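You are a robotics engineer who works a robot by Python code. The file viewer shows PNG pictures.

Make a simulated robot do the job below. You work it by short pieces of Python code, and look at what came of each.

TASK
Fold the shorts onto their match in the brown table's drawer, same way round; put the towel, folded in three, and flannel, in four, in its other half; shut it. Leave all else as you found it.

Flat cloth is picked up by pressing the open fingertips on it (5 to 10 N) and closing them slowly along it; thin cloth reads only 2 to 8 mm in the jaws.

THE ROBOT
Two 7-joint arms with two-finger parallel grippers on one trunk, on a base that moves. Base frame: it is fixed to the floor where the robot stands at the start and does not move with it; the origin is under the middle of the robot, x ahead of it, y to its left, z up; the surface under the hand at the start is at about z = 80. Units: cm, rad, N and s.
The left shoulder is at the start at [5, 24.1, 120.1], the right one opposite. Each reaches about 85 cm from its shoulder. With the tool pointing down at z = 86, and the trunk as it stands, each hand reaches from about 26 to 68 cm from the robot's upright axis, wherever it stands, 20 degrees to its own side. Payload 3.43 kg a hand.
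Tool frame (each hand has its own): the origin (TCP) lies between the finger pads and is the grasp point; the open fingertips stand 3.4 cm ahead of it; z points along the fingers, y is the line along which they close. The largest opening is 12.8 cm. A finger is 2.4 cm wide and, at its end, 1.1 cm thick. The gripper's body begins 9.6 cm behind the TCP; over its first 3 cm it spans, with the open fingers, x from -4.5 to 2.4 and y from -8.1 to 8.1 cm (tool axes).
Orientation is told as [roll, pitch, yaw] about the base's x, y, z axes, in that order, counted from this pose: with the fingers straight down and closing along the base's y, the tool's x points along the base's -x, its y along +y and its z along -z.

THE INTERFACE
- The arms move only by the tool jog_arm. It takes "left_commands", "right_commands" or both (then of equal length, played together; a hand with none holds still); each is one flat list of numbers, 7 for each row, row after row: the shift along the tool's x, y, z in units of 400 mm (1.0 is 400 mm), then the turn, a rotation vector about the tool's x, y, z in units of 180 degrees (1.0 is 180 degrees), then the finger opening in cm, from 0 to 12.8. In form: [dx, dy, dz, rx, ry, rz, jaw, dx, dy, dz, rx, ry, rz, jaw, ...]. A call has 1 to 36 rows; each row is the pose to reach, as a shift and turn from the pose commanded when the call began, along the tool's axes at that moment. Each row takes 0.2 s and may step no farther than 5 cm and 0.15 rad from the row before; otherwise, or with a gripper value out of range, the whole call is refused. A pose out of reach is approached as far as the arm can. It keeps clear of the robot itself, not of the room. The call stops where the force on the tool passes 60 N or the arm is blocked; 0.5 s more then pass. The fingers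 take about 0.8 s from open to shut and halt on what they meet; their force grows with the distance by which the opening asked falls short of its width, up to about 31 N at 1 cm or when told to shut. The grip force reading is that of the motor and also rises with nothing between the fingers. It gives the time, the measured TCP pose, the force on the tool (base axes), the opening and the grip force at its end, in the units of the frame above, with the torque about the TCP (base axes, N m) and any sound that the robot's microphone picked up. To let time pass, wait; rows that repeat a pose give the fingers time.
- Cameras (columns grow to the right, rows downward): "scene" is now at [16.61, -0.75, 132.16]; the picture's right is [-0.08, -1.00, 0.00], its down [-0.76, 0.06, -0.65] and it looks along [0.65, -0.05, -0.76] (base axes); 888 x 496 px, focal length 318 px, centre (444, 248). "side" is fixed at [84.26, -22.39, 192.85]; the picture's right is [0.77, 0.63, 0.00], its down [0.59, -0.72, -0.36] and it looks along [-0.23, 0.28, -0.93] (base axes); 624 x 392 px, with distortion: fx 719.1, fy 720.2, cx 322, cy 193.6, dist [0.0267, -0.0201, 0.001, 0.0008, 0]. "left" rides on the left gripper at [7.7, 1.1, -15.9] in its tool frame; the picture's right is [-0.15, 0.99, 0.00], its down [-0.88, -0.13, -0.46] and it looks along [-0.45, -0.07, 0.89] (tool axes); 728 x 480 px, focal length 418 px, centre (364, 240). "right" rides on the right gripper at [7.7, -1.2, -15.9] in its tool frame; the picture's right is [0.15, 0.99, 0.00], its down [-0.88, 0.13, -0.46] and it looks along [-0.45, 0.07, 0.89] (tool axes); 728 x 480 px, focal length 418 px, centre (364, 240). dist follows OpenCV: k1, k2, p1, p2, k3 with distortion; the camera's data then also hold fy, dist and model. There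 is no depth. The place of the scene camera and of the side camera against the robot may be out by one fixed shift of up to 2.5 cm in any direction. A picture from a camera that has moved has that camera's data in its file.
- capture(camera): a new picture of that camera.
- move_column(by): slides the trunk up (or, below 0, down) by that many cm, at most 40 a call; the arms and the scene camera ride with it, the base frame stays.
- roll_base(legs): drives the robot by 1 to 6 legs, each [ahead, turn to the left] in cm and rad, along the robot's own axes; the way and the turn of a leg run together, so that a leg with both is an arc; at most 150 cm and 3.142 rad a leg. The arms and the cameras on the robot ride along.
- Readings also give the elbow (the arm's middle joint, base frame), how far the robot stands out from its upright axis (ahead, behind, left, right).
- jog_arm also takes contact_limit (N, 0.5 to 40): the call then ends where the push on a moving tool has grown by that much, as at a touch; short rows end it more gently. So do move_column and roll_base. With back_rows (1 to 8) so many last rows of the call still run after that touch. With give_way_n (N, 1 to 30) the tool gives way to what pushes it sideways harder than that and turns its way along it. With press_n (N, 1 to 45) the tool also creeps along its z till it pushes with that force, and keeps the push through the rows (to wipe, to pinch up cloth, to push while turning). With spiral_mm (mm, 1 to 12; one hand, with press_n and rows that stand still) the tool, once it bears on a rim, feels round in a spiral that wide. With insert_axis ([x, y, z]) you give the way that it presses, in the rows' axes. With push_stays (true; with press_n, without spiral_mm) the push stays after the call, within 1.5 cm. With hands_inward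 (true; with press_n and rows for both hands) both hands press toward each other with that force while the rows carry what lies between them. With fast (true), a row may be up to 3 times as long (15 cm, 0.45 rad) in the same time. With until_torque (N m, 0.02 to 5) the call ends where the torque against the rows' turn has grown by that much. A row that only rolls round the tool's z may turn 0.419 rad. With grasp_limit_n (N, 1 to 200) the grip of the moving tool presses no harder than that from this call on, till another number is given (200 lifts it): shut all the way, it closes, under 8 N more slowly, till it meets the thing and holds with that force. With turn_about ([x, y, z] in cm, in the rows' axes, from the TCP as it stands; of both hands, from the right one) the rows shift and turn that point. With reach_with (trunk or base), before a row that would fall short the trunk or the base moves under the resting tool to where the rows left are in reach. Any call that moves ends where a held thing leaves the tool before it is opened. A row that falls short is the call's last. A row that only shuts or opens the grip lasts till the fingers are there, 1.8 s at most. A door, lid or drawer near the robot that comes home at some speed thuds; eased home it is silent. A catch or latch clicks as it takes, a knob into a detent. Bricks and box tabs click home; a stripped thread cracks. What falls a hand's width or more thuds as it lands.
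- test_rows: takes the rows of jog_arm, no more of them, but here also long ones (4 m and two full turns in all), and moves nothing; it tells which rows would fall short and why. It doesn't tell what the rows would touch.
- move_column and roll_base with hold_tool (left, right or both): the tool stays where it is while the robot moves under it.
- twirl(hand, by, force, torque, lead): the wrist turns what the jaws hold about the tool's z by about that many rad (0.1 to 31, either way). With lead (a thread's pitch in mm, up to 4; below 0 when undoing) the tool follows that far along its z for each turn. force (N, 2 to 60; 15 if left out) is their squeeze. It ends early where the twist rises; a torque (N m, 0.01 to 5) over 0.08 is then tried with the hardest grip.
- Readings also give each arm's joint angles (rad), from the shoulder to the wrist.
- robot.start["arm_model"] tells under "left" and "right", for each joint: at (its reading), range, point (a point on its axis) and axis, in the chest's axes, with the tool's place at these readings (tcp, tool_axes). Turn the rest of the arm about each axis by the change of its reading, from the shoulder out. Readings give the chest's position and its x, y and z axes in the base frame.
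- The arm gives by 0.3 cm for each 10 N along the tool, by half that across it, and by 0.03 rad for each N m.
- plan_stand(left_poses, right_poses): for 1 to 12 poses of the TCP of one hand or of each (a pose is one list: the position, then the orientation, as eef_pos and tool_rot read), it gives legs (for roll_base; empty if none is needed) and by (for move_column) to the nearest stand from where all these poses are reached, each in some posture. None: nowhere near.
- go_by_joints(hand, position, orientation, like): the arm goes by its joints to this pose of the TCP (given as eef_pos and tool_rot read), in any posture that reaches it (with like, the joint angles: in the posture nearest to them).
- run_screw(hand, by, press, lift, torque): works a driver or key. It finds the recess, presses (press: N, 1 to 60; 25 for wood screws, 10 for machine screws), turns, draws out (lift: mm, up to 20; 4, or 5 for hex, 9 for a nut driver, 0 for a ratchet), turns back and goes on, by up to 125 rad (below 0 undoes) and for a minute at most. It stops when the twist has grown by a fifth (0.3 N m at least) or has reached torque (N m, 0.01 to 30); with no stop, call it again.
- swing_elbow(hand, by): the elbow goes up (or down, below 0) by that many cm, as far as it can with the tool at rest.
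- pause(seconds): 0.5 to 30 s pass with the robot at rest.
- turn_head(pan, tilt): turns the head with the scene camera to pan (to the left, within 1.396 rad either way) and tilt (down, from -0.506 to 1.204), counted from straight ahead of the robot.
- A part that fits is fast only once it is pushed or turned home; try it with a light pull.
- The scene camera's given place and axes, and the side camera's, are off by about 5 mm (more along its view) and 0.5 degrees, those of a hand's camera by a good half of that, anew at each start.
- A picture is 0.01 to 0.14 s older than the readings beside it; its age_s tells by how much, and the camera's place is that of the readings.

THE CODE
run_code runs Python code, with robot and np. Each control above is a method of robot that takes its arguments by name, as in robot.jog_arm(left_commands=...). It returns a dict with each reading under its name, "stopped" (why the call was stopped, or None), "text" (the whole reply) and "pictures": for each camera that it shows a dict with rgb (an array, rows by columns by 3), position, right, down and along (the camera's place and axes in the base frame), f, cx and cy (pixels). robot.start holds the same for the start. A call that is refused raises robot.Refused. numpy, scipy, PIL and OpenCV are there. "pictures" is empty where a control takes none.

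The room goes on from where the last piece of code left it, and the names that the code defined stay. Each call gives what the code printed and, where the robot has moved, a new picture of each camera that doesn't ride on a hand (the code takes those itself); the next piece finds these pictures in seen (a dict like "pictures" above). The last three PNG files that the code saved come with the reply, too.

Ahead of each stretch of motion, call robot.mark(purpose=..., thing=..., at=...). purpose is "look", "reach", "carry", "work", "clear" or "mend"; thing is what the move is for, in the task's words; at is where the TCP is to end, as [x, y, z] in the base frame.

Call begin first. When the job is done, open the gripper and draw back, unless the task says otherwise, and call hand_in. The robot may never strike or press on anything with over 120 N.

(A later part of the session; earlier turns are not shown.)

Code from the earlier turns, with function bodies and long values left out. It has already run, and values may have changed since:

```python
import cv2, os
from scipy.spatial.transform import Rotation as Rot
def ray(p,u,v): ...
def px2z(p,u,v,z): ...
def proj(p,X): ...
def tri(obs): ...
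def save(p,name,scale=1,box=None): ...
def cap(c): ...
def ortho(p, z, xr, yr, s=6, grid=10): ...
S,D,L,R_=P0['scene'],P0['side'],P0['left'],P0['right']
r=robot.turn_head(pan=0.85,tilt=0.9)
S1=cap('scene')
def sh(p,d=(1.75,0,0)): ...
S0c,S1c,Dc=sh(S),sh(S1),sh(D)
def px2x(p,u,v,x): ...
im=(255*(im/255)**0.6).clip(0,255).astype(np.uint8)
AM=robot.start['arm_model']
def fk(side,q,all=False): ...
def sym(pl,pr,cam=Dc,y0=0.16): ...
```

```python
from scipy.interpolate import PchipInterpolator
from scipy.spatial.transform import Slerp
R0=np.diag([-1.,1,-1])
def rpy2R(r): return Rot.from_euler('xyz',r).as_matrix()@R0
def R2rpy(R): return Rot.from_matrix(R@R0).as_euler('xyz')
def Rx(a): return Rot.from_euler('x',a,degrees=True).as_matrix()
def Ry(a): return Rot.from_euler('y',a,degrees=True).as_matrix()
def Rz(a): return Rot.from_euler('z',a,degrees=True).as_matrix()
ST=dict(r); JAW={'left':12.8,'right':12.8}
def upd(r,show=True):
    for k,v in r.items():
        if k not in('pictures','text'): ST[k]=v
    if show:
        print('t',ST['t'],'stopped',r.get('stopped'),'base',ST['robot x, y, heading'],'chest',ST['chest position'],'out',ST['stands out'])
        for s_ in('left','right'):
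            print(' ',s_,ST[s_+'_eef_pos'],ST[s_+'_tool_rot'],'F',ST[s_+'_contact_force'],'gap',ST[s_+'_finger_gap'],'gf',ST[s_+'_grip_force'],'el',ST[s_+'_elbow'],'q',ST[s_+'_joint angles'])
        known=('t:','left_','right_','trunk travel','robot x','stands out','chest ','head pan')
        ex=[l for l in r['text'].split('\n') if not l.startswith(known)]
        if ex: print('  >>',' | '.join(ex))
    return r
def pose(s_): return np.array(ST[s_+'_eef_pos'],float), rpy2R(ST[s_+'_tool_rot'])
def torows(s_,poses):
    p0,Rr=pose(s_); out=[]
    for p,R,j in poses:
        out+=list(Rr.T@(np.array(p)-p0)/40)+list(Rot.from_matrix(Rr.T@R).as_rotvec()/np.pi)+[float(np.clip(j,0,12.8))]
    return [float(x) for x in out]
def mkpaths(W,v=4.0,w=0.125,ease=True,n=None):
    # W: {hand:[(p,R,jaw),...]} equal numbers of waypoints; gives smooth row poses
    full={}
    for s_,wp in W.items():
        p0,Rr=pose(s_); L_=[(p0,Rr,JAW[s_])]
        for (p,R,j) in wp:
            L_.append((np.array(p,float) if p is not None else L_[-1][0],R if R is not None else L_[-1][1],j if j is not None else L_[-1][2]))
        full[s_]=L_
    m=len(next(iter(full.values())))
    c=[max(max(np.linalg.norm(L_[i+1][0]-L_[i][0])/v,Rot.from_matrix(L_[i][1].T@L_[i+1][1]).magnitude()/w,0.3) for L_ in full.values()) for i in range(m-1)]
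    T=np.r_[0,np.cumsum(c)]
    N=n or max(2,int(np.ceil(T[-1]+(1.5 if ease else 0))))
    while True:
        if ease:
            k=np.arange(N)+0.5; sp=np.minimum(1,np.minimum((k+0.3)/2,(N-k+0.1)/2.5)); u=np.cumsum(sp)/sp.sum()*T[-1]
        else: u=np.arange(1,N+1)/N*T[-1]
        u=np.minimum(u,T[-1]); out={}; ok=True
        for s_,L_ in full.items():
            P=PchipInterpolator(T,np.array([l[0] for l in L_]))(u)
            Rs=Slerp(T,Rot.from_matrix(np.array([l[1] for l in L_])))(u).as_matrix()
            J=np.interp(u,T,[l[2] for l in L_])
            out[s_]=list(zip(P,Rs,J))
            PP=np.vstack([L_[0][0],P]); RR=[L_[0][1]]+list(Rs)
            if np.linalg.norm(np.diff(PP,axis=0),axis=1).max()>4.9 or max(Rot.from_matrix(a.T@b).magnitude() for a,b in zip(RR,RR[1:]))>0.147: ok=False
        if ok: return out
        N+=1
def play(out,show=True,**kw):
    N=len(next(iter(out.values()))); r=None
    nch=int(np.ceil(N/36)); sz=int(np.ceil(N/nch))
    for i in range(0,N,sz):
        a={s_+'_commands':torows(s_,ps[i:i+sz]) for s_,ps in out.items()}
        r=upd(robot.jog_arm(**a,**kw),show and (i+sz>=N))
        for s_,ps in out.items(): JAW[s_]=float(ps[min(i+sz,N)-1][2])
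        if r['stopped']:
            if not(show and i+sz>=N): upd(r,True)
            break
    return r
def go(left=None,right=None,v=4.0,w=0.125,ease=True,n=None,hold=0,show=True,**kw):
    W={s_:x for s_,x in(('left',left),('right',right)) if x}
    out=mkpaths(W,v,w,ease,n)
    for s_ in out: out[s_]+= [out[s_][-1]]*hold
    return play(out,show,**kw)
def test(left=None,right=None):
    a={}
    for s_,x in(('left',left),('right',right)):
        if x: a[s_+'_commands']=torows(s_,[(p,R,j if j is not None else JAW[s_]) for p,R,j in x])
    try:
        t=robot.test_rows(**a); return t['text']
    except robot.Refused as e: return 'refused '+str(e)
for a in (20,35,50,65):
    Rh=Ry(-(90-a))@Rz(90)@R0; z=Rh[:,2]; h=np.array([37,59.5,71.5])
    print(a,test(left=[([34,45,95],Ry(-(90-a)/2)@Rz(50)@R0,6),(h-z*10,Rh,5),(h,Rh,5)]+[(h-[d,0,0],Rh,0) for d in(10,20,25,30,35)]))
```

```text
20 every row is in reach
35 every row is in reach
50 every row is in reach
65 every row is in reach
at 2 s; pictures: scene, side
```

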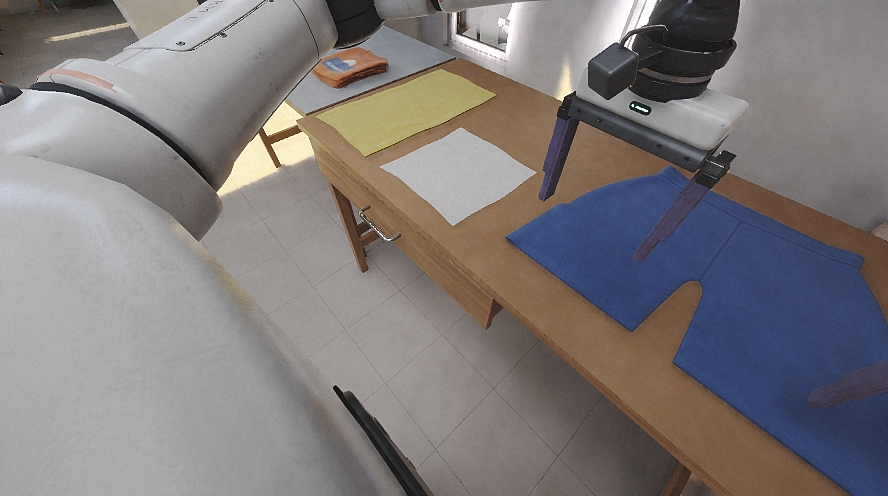

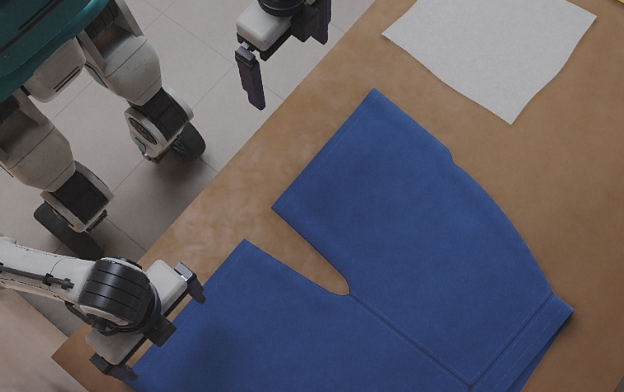

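```python
a=30
Rh=Ry(-(90-a))@Rz(90)@R0; zh=Rh[:,2]; h=np.array([37.3,59.5,71.5])
robot.mark(purpose="reach",thing="the drawer's handle",at=list(h))
r=go(left=[([35,45,94],Ry(-25)@Rz(50)@R0,8),(h-zh*10,Rh,5)])
L1=cap('left'); save(L1,'l.png',2)
```

```text
t 5.6 stopped None base [-0.21, 0.16, 0.0] chest [0.01, 0.01, 120.12] out [61.0, 28.0, 64.0, 38.0]
  left [28.64, 59.44, 76.5] [-1.049, 0.003, 1.573] F [0.5, 1.6, 1.0] gap 5.07 gf 0.1 el [-12.4, 42.1, 101.7] q [2.321, 2.562, -2.503, 1.484, 2.196, -0.576, 0.017]
  right [56.64, -22.58, 91.24] [0.0, 0.0, 0.0] F [0.3, 0.2, -0.2] gap 12.8 gf 0.1 el [30.2, -31.6, 103.6] q [0.934, 0.274, -0.471, 1.243, 0.597, -2.009, 0.37]
  >> left joints allow a turn about the tool's z of: [2.967, -2.967]
at 6 s; pictures: scene, side, l.png
```

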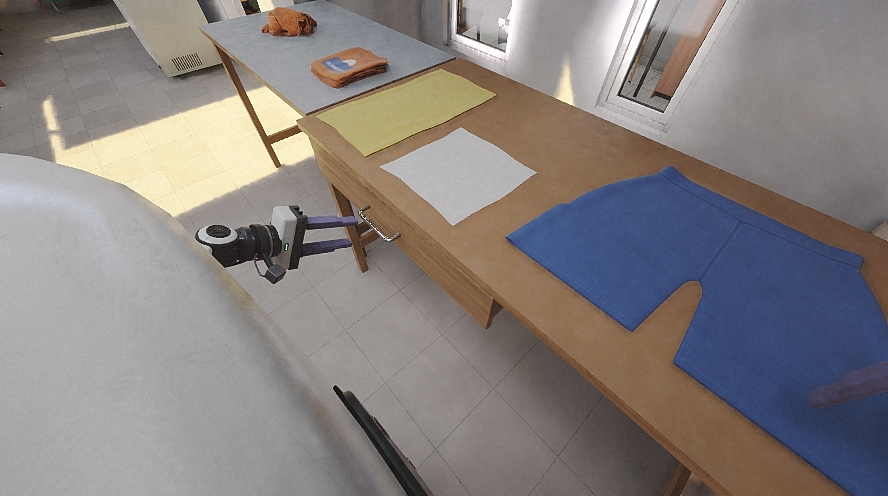

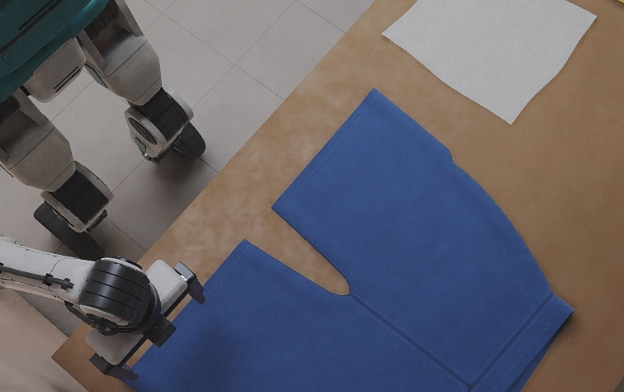

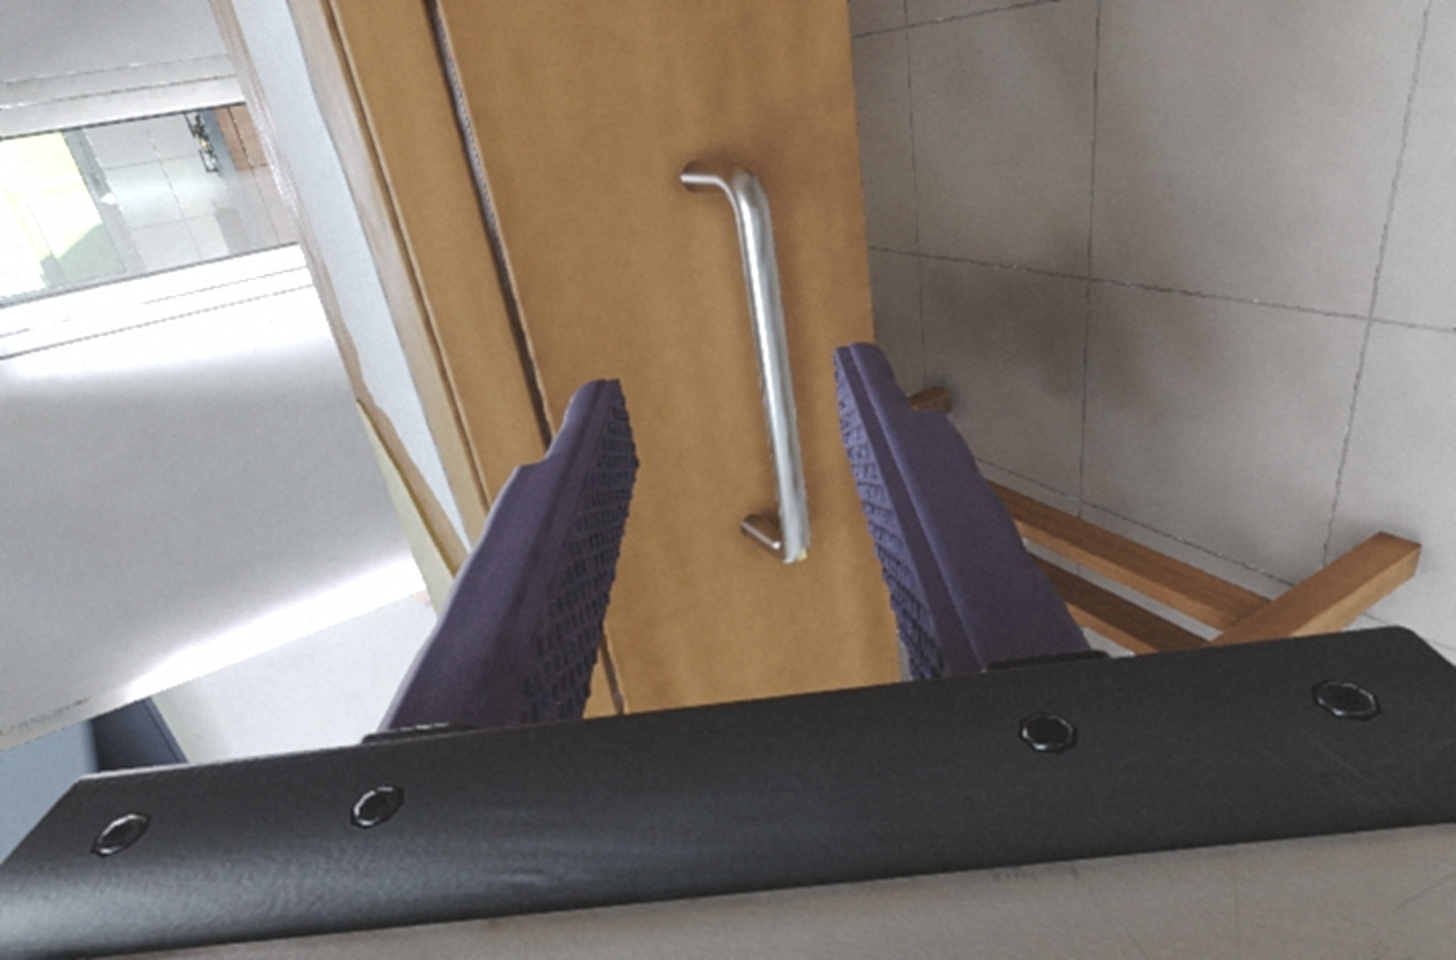

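```python
print('root R',tri([(S0c,135,389),(S1c,399,235),(L1,692/2,177/2)]))
print('root L',tri([(S0c,54,396),(S1c,368,206.5),(L1,752/2,525/2)]))
print('corner R',tri([(S0c,122,408),(S1c,388,240),(L1,742/2,188/2)]))
print('corner L',tri([(S0c,42,414),(S1c,360,213),(L1,793/2,548/2)]))
# bar as the meeting of two planes
def plane(p,a,b):
    o,d1=ray(p,*a); _,d2=ray(p,*b); n=np.cross(d1,d2); n/=np.linalg.norm(n); return n,n@o
n1,c1=plane(L1,(752/2,220/2),(793/2,520/2)); n2,c2=plane(S1c,(280+415/5,100+590/5),(280+520/5,100+685/5))
for y in(55,60,65): print(y,np.linalg.solve(np.array([n1,n2,[0,1,0]]),[c1,c2,y]))
print('front top',px2x(L1,435/2,20/2,41.8),px2x(L1,540/2,420/2,41.7),'bottom',px2x(L1,850/2,30/2,41.8),px2x(L1,872/2,330/2,41.7),'table top edge',px2x(L1,325/2,20/2,41.6),px2x(L1,450/2,430/2,41.5))
```

```text
root R (array([41.77, 55.29, 69.69]), [0.18058415856071947, 0.3149181271969394, 0.14246427384183227])
root L (array([41.58, 69.46, 69.64]), [0.2540710085657786, 0.2461108266508643, 0.025838720730453544])
corner R (array([38.52, 55.62, 69.78]), [0.27675905262851136, 0.2618232281738712, 0.049617702368516155])
corner L (array([38.55, 69.16, 69.57]), [0.47328478827771486, 0.4945387525296012, 0.06407149332725326])
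55 [38.6  55.   69.48]
60 [38.35 60.   69.57]
65 [38.11 65.   69.65]
front top [41.8  49.78 77.04] [41.7  62.11 77.12] bottom [41.8  51.7  62.58] [41.7  62.92 62.58] table top edge [41.6  49.48 79.93] [41.5  61.39 80.13]
at 6 s; pictures: none, as the robot has not moved
```

```python
HB=np.array([38.4,62.4,69.6])
g=HB-zh*1.6
robot.mark(purpose="reach",thing="the drawer's handle",at=list(g))
r=go(left=[(g-zh*4.5,Rh,4.0),(g,Rh,3.0)],v=2.5,show=False)
r=go(left=[(g,Rh,0)],n=1,ease=False,hold=1)
L2=cap('left'); save(L2,'l.png',1)
```

```text
t 7.9 stopped None base [-0.21, 0.16, 0.0] chest [0.0, 0.02, 120.17] out [61.0, 28.0, 67.0, 38.0]
  left [36.64, 62.65, 70.59] [-1.04, 0.009, 1.571] F [0.3, 1.7, -0.3] gap 1.07 gf 31.1 el [-1.2, 42.2, 95.7] q [2.826, 2.555, -2.573, 1.026, 1.941, -0.74, -0.023]
  right [56.64, -22.57, 91.25] [0.0, 0.0, 0.0] F [0.2, -0.2, -0.7] gap 12.8 gf 0.1 el [30.2, -31.6, 103.7] q [0.932, 0.274, -0.471, 1.243, 0.595, -2.007, 0.37]
  >> left hand out of reach, approached as far as the arm can: row 1 (row 1: joint 2, 3 at its end (1 is at the shoulder); short by 0.5 cm and 0.0 rad) | left joints allow a turn about the tool's z of: [2.967, -2.967]
at 8 s; pictures: scene, side, l.png
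```

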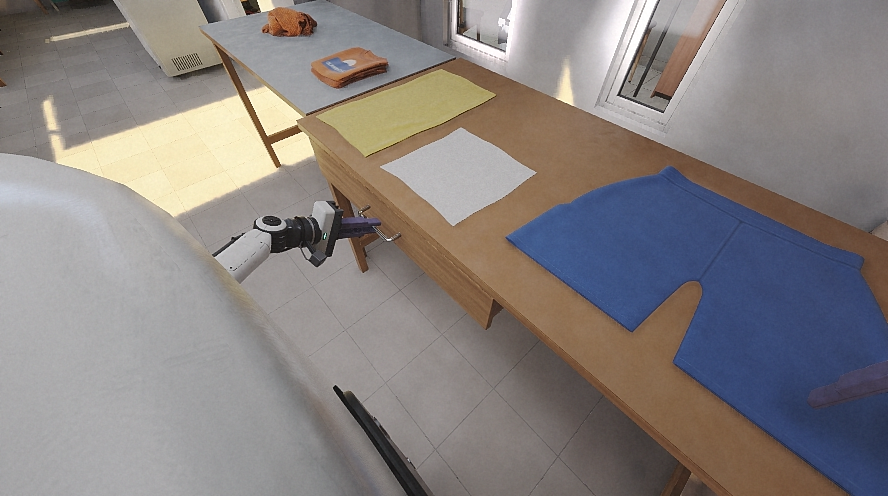

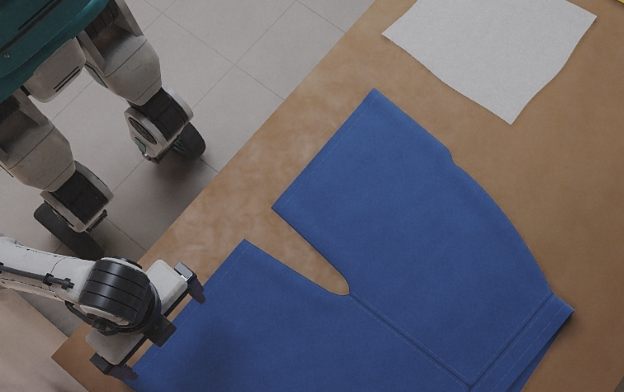

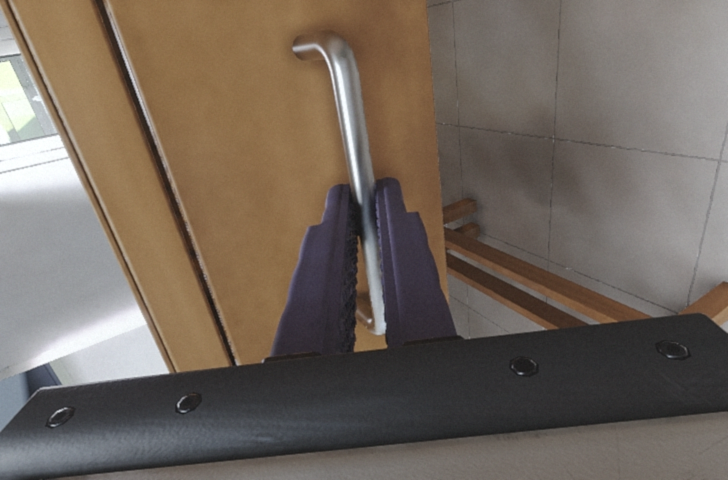

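```python
p,Rc=pose('left'); dpull=np.array([-1,-0.0125,0])
print(test(left=[(p+dpull*d,Rc,0) for d in np.arange(2,37,2)]))
```

```text
left hand would fall short: row 13, 14, 15, 16, 17, 18 (row 13: joint 2, 3 at its end (1 is at the shoulder); short by 1.0 cm and 0.0 rad; another posture of the arm reaches the last pose; with reach_with the robot looks for a place from which the rows are in reach)
at 8 s; pictures: scene, side
```

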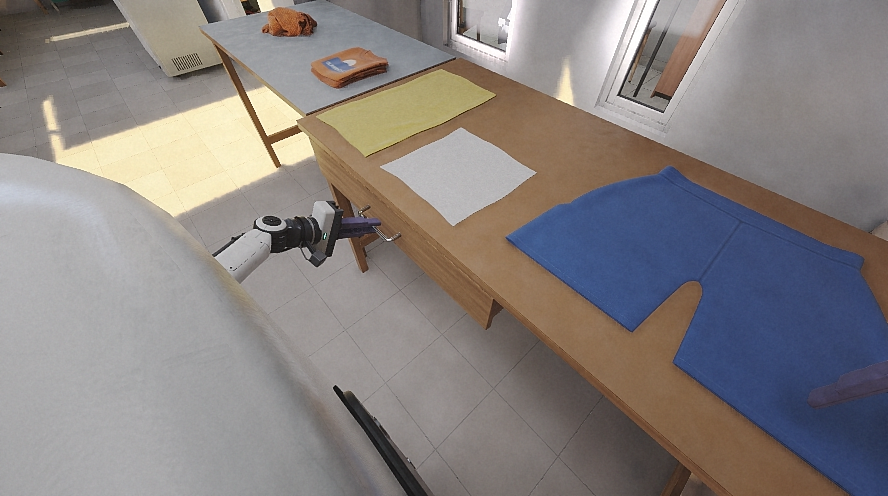

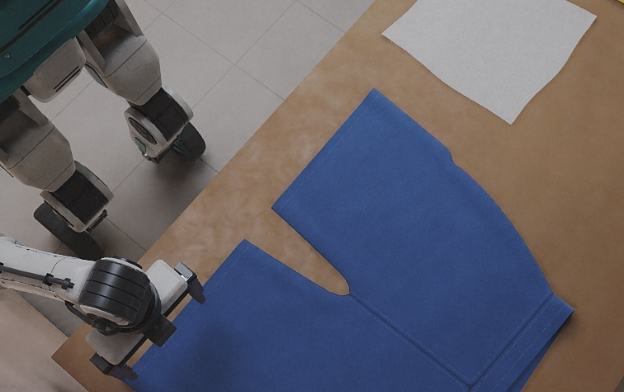

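```python
robot.mark(purpose="work",thing="the drawer",at=list(p+dpull*22))
r=go(left=[(p+dpull*22,Rc,0)],v=2.2,give_way_n=8)
S2=cap('scene'); save(S2,'s.png',3,(200,100,600,440))
L2=cap('left'); save(L2,'l.png',1)
```

```text
t 10.7 stopped None base [-0.21, 0.16, 0.0] chest [0.01, -0.05, 120.18] out [61.0, 28.0, 68.0, 38.0]
  left [14.84, 62.27, 70.59] [-1.042, 0.011, 1.567] F [3.2, -5.9, 0.5] gap 1.07 gf 30.9 el [-13.6, 41.4, 102.4] q [2.271, 2.587, -2.527, 1.047, 2.609, -0.92, -0.504]
  right [56.65, -22.62, 91.23] [0.0, 0.0, 0.0] F [0.1, -0.2, -0.6] gap 12.8 gf 0.0 el [30.2, -31.6, 103.7] q [0.932, 0.274, -0.471, 1.243, 0.595, -2.007, 0.37]
  >> left joints allow a turn about the tool's z of: [2.443, -3.491]
at 11 s; pictures: scene, side, s.png, l.png
```

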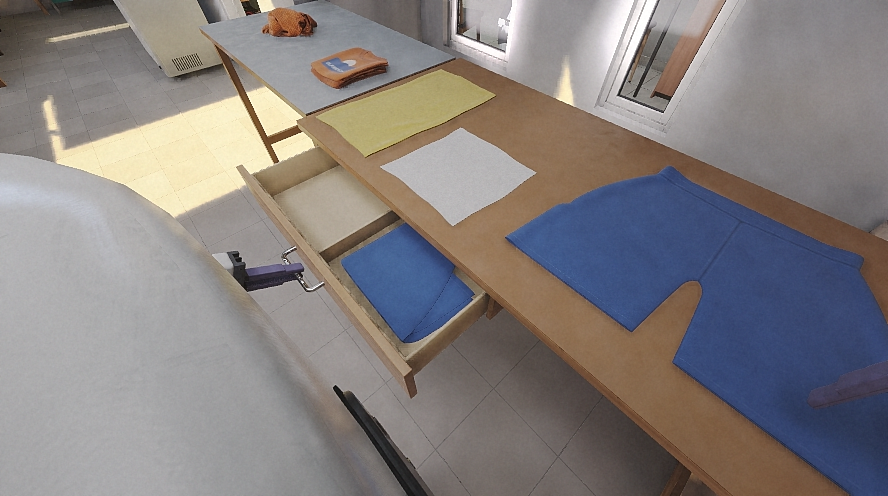

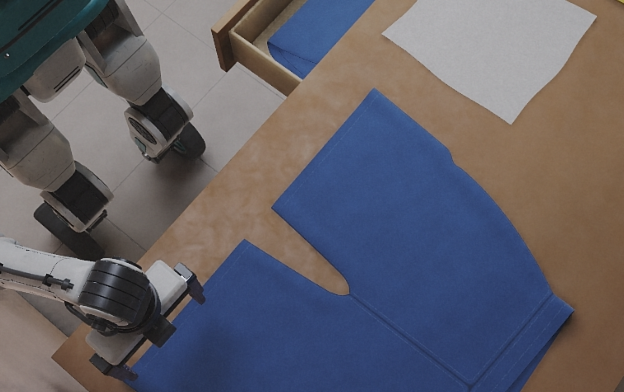

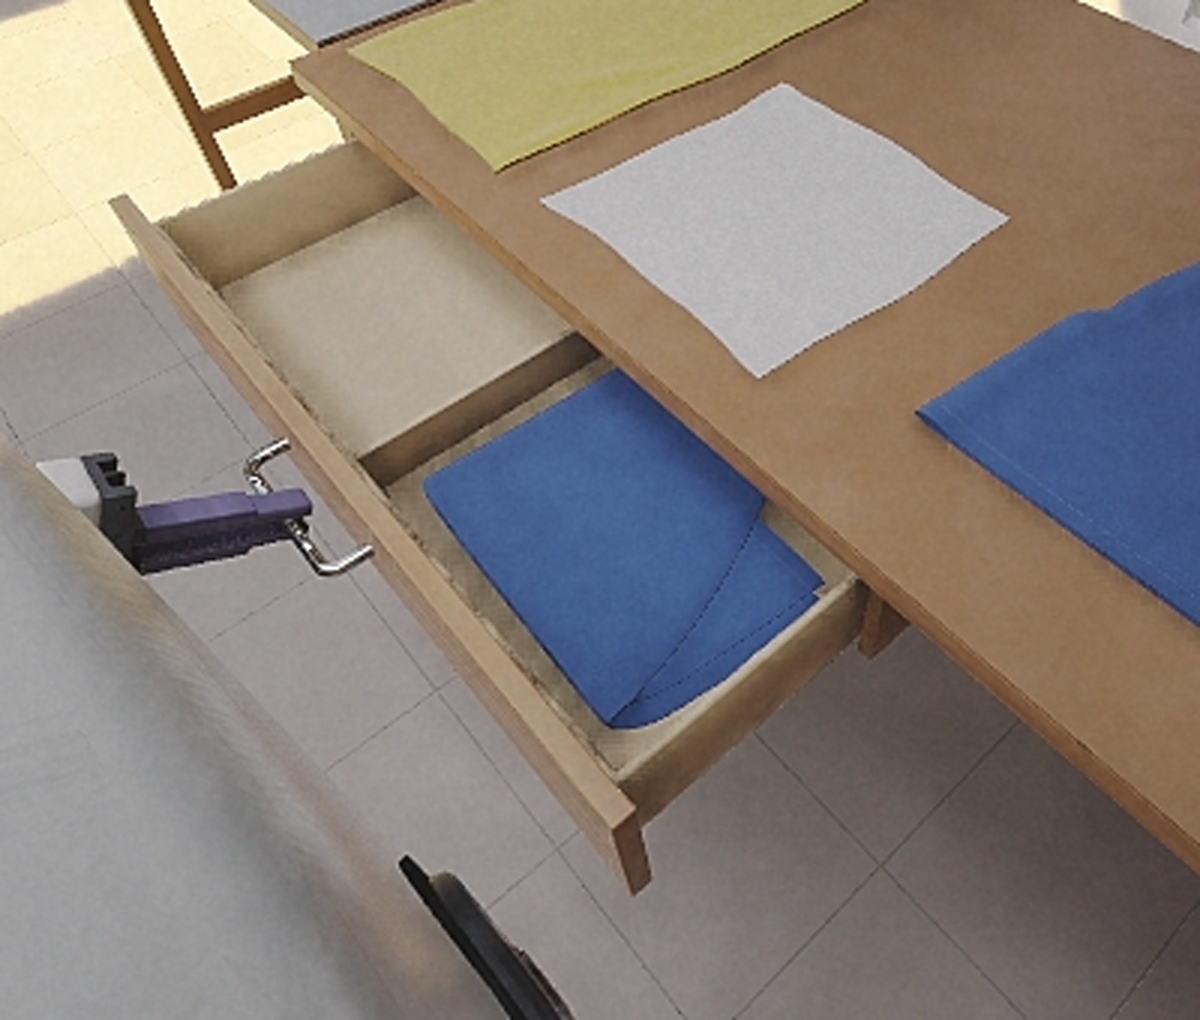

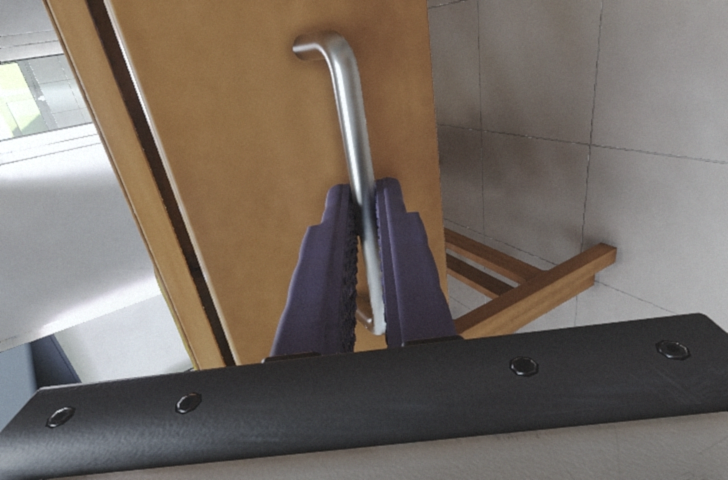

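```python
def avg(c,n=6):
    ps=[cap(c) for _ in range(n)]; p=dict(ps[0]); p['rgb']=np.mean([q['rgb'] for q in ps],0).round().astype(np.uint8); return p
def enh(im,g=0.7,clip=2.5):
    im=(255*(im/255.)**g).astype(np.uint8)
    lab=cv2.cvtColor(im,cv2.COLOR_RGB2LAB); lab[...,0]=cv2.createCLAHE(clip,(3,3)).apply(lab[...,0]); return cv2.cvtColor(lab,cv2.COLOR_LAB2RGB)
S2=avg('scene'); D2=avg('side'); S2c=sh(S2); D2c=sh(D2)
save(enh(S2['rgb'][205:365,325:505]),'a.png',6)
save(enh(D2['rgb'][0:110,205:385]),'b.png',6)
print('near right',tri([(S2c,200+612/3,100+725/3),(D2c,268,42)]))
print('drawer front top R',tri([(S2c,200+613/3,100+828/3),(D2c,211,30)]))
save(enh(ortho(S2c,67,(15,55),(18,105),12,5)),'o1.png')
```

```text
near right (array([26.12, 33.02, 66.8 ]), [0.6035222019144627, 0.6035222019144569])
drawer front top R (array([20.83, 23.98, 76.92]), [0.3535314506211404, 0.3535314506211324])
at 11 s; pictures: a.png, b.png, o1.png
```

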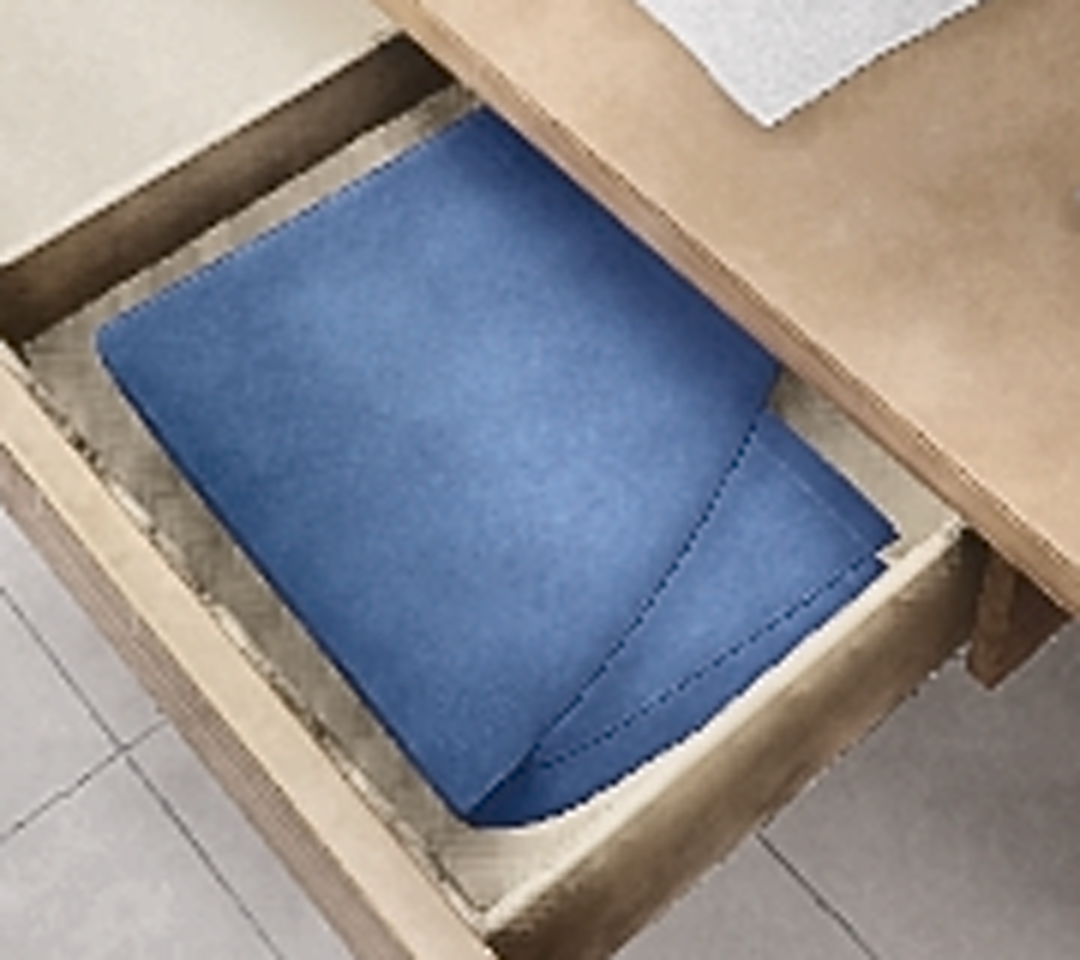

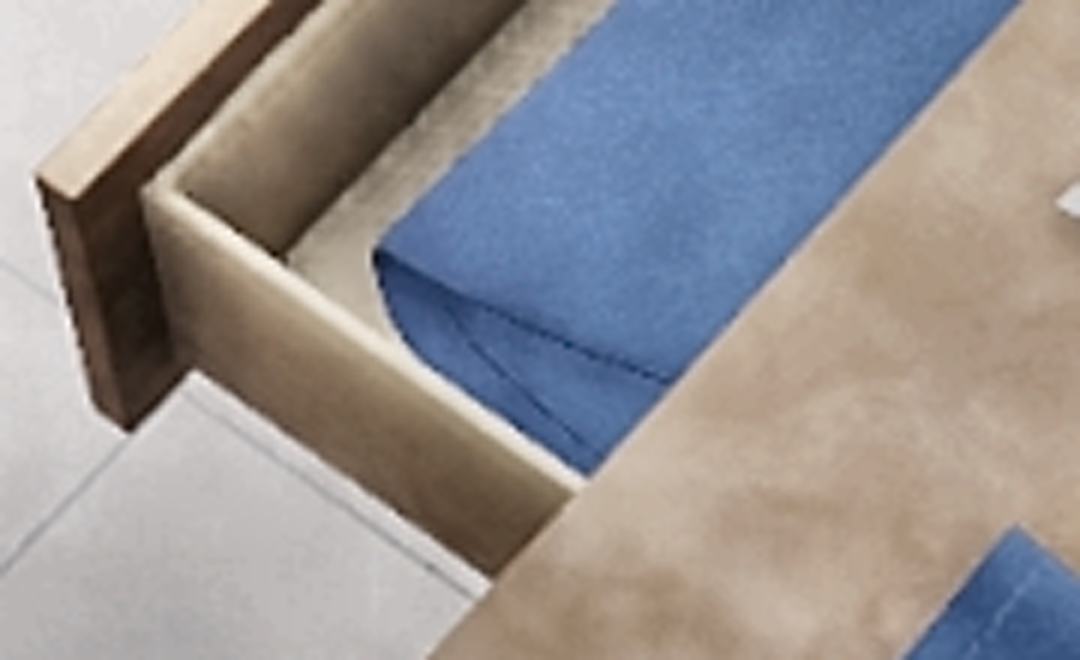

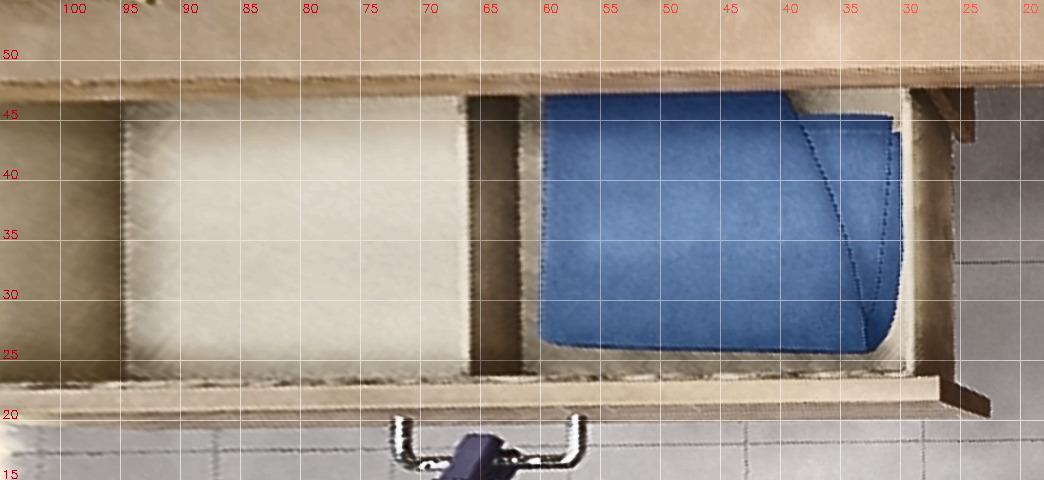

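```python
p,Rc=pose('left'); bar=p+Rc[:,2]*1.9
for da in (0,8,16,25,-8):
    rows=[]
    for k,d in enumerate(np.arange(1,15,1.)):
        Rk=Ry(da*min(1,(k+1)/10))@Rc
        rows.append((bar+dpull*d-Rk[:,2]*1.9,Rk,0))
    print(da,test(left=rows))
```

```text
0 left hand would fall short: row 3, 4, 5, 6, 7, 8, 9, 10, 11, 12, 13, 14 (row 3: joint 2, 3 at its end (1 is at the shoulder); short by 1.0 cm and 0.0 rad; another posture of the arm reaches the last pose; with reach_with the robot looks for a place from which the rows are in reach)
8 left hand would fall short: row 11, 12, 13, 14 (row 11: joint 2, 3 at its end (1 is at the shoulder); short by 1.1 cm and 0.0 rad; another posture of the arm reaches the last pose; with reach_with the robot looks for a place from which the rows are in reach)
16 every row is in reach
25 every row is in reach
-8 left hand would fall short: row 2, 3, 4, 5, 6, 7, 8, 13, 14 (row 2: joint 2, 3 at its end (1 is at the shoulder); short by 1.1 cm and 0.017 rad; the last pose is in reach with the trunk moved by -10.0 cm; with reach_with the robot looks for a place from which the rows are in reach)
at 11 s; pictures: scene, side
```

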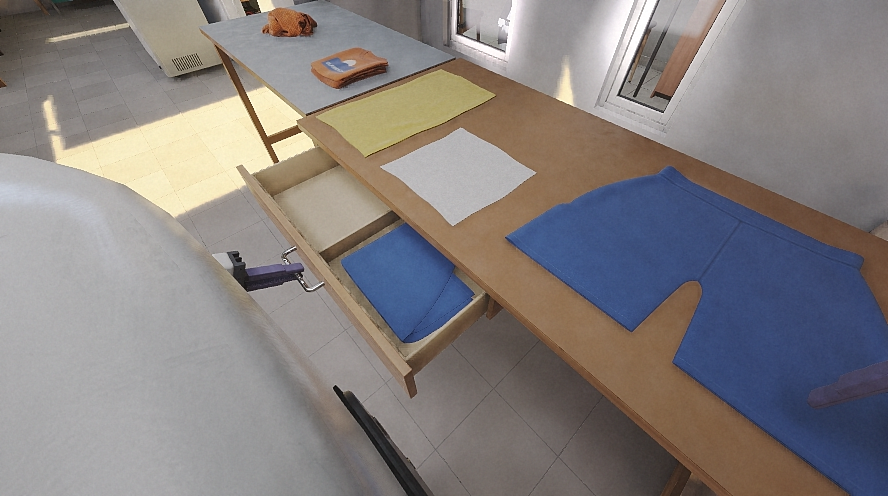

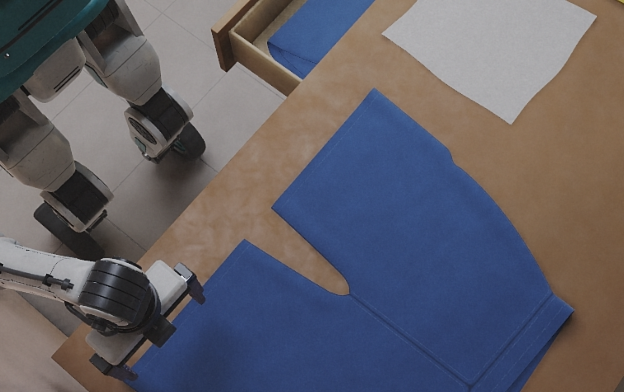

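```python
rows=[]
for d in np.arange(0.5,12.1,0.5):
    Rk=Ry(16*min(1,d/10))@Rc
    rows.append((bar+dpull*d-Rk[:,2]*1.9,Rk,0))
robot.mark(purpose="work",thing="the drawer",at=list(rows[-1][0]))
r=play({'left':rows},contact_limit=12)
S3=avg('scene'); D3=avg('side'); S3c=sh(S3); D3c=sh(D3)
save(enh(S3['rgb'][205:420,260:505]),'a.png',5)
save(enh(D3['rgb'][0:120,120:385]),'b.png',5)
save(enh(ortho(S3c,66.5,(3,55),(18,105),12,5)),'o1.png')
```

```text
t 16.0 stopped None base [-0.21, 0.16, 0.0] chest [0.02, -0.01, 120.17] out [61.0, 28.0, 68.0, 38.0]
  left [3.26, 62.09, 71.03] [-0.775, 0.021, 1.567] F [3.9, -4.4, -2.1] gap 1.07 gf 30.3 el [-18.0, 42.0, 109.4] q [1.944, 2.564, -2.529, 1.15, 2.634, -0.857, -0.457]
  right [56.65, -22.59, 91.24] [0.0, 0.0, 0.0] F [0.1, -0.2, -0.7] gap 12.8 gf 0.0 el [30.2, -31.6, 103.7] q [0.932, 0.274, -0.471, 1.243, 0.597, -2.007, 0.37]
  >> left joints allow a turn about the tool's z of: [2.443, -3.491]
at 16 s; pictures: scene, side, a.png, b.png, o1.png
```

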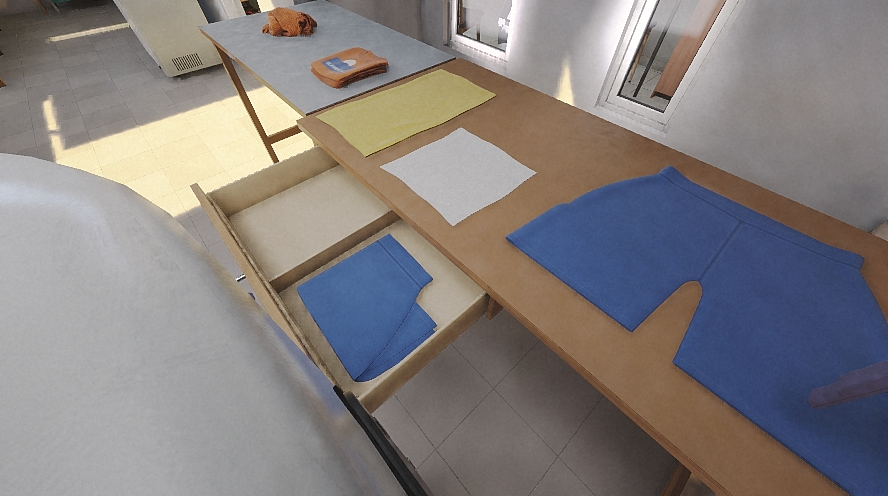

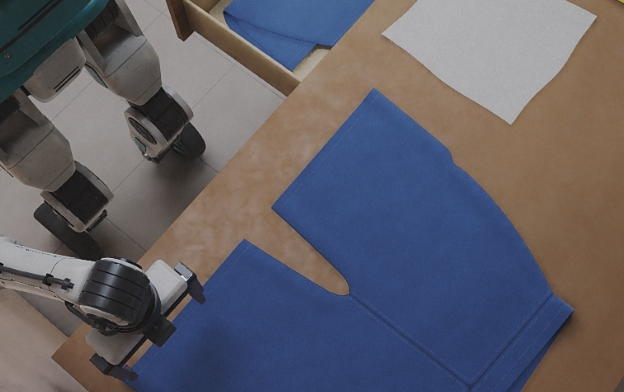

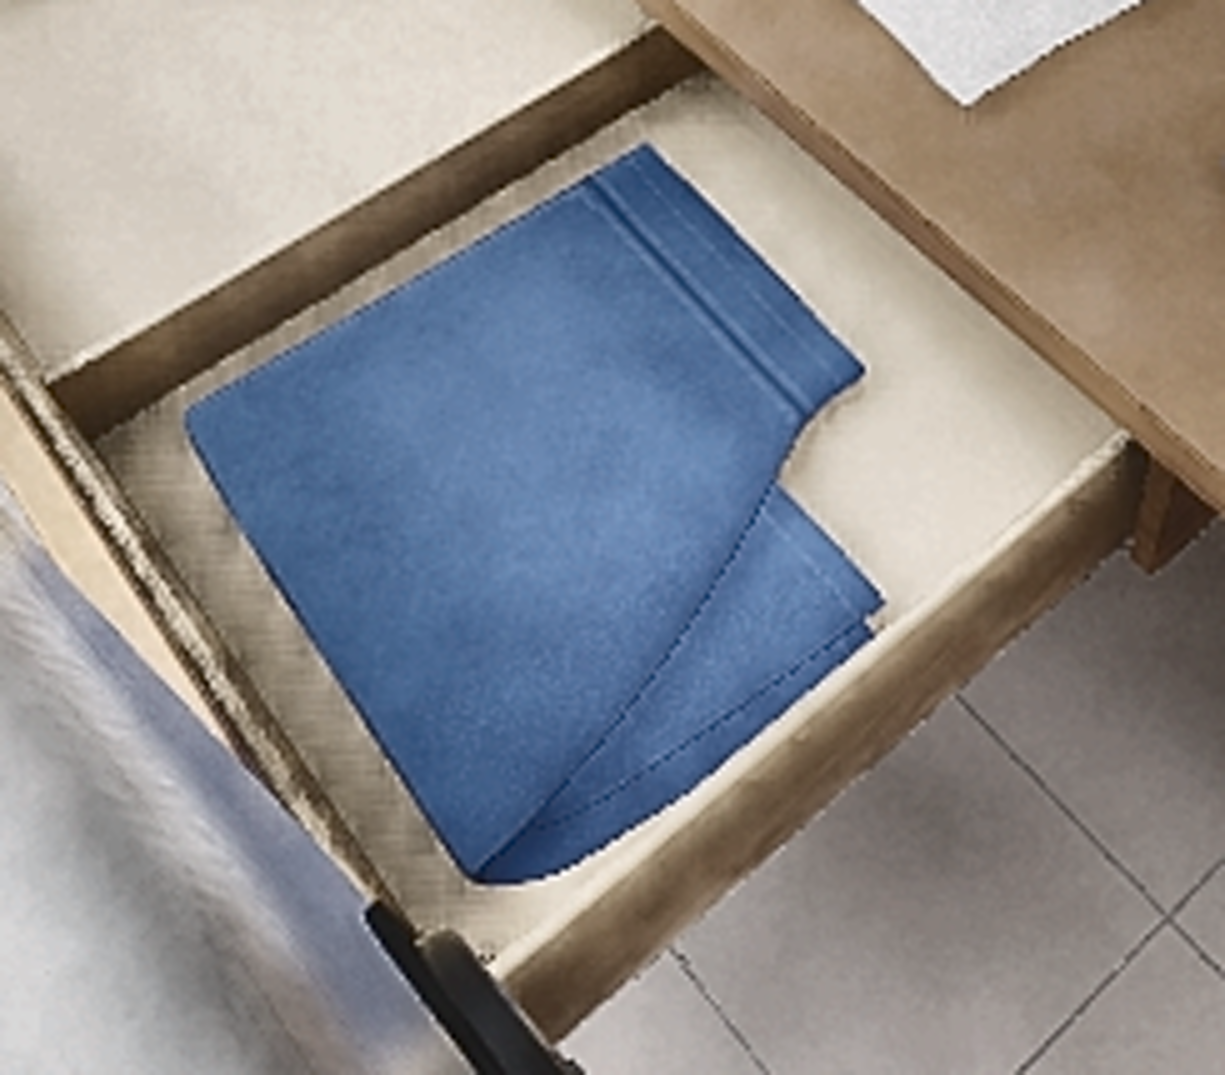

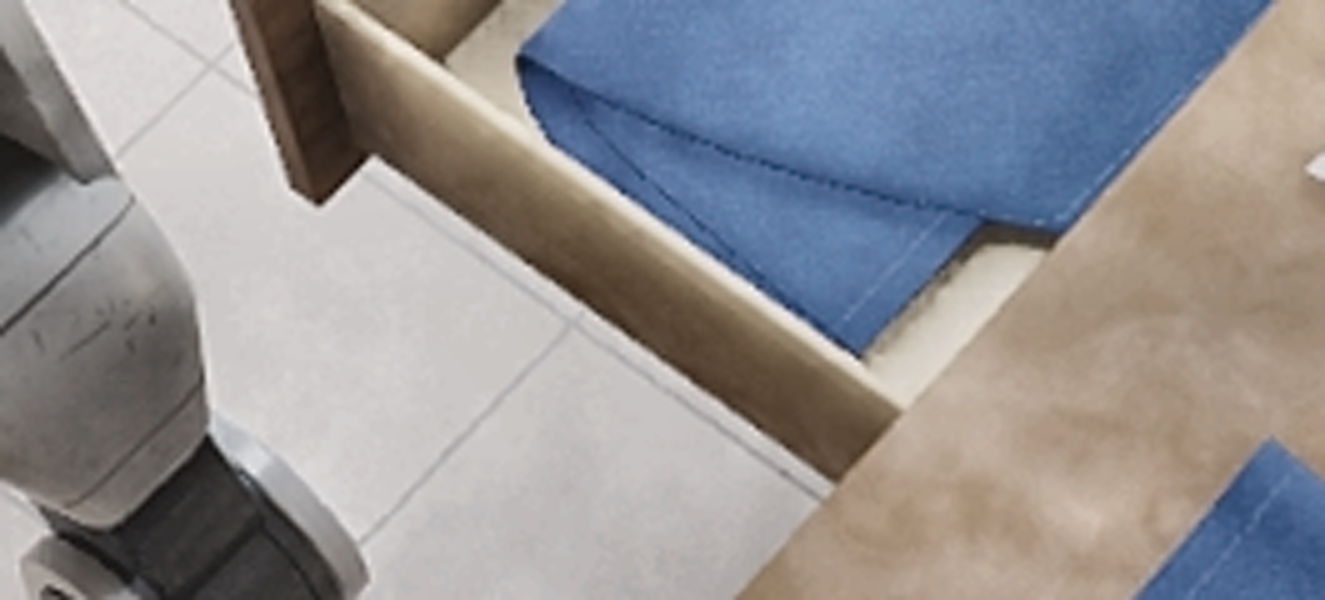

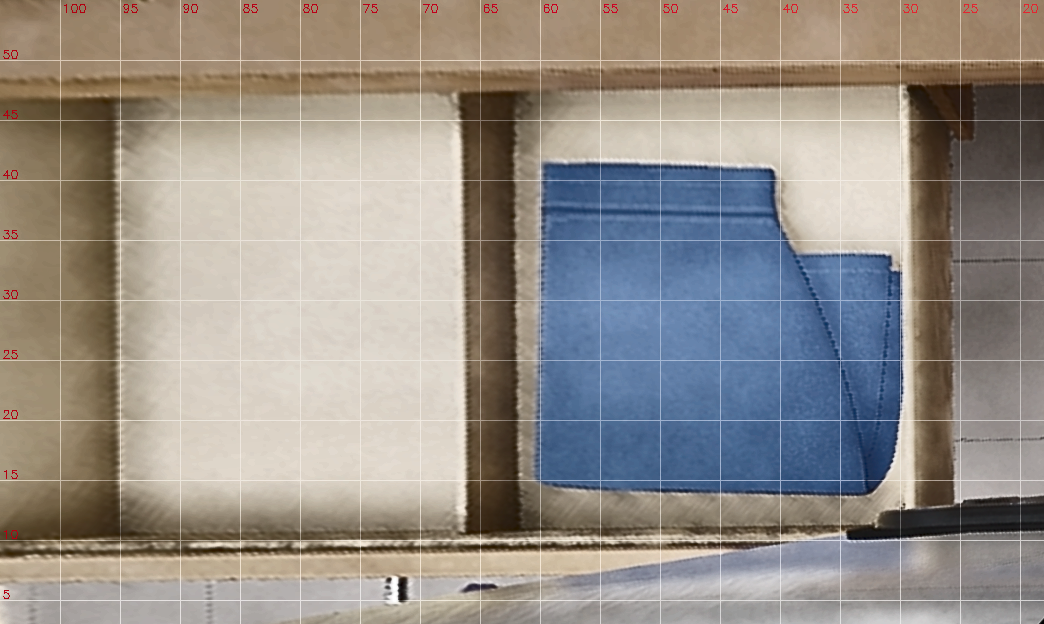

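```python
print('hem corner',tri([(S3c,260+884/5,205+603/5),(D3c,120+860/5,355/5)]))
print('fold corner',tri([(S3c,260+475/5,205+878/5),(D3c,120+518/5,58/5)]))
print('cross pt',tri([(S3c,260+778/5,205+484/5),(D3c,120+982/5,218/5)]))
print('wall inner top corner', px2z(D3c,120+330/5,5/5,73.5), 'floor corner',px2z(S3c,260+92/5,205+440/5,64.2),px2z(S3c,260+92/5,205+440/5,65))
p,Rc2=pose('left'); bar2=p+Rc2[:,2]*1.9; print(bar2)
OPEN1=HB[0]-bar2[0]; print('open',OPEN1)
rows=[]
ds=np.r_[np.cumsum([1,2]+[3]*8+[2.2,1.6,1.0])]
ds=ds/ds[-1]*(OPEN1-1.5)
for d in ds:
    Rk=Ry(-10*np.clip((d-8)/18,0,1))@Rc2
    rows.append((bar2-dpull*d-Rk[:,2]*1.9,Rk,0))
print(test(left=rows), rows[-1][0])
```

```text
hem corner (array([33.92, 31.37, 66.03]), [0.5081492342872297, 0.5081492342872329])
fold corner (array([14.11, 32.96, 66.63]), [0.4660908158630963, 0.4660908158630952])
cross pt (array([33.93, 39.07, 66.5 ]), [0.6280844002733885, 0.6280844002733872])
wall inner top corner [10.56 27.57 73.5 ] floor corner [10.91 63.52 64.2 ] [10.95 62.85 65.  ]
[ 4.59 62.06 69.67]
open 33.81065724458459
every row is in reach [35.36 62.49 70.78]
at 16 s; pictures: scene, side
```

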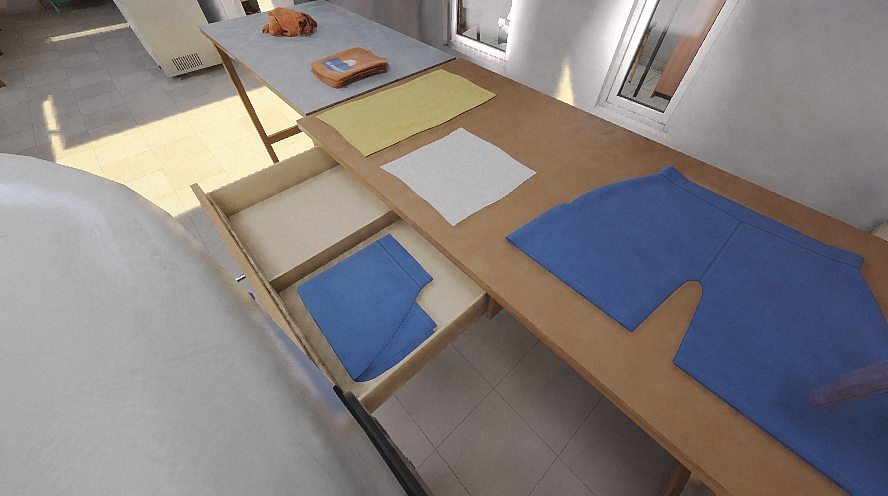

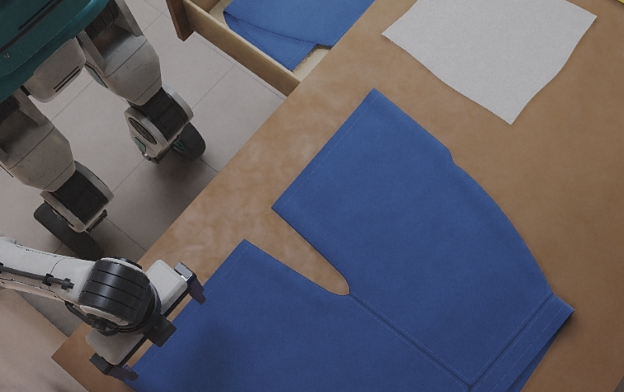

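```python
for da in (0,5,10,15):
    rows=[]
    for d in np.arange(0.5,6.6,0.5):
        Rk=Ry(da*min(1,d/6))@Rc2
        rows.append((bar2+dpull*d-Rk[:,2]*1.9,Rk,0))
    print(da,test(left=rows))
# own reach model
def ik(side,p,R,q0,it=60):
    m=AM[side]; lo,hi=np.array(m['range']).T; q=np.array(q0,float)
    for _ in range(it):
        t,T,P,A=fk(side,q,True)
        e=np.r_[p-t,30*Rot.from_matrix(R@T.T).as_rotvec()]
        if np.linalg.norm(e)<0.05: return q
        J=np.vstack([np.cross(A,t-P).T,30*A.T])
        dq=J.T@np.linalg.solve(J@J.T+4*np.eye(6),e)
        blk=((q<=lo+1e-6)&(dq<0))|((q>=hi-1e-6)&(dq>0))
        if blk.any():
            J[:,blk]=0; dq=J.T@np.linalg.solve(J@J.T+4*np.eye(6),e)
        dq*=min(1,0.4/np.abs(dq).max()); q=np.clip(q+dq,lo,hi)
    return None
im=(255*(D3['rgb'][0:290,0:260]/255)**0.6).astype(np.uint8); save(im,'a.png',3)
```

```text
0 left hand would fall short: row 10, 11, 12, 13 (row 10: joint 2, 3 at its end (1 is at the shoulder); short by 0.6 cm and 0.0 rad; another posture of the arm reaches the last pose; with reach_with the robot looks for a place from which the rows are in reach)
5 every row is in reach
10 every row is in reach
15 every row is in reach
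at 16 s; pictures: scene, side, a.png
```

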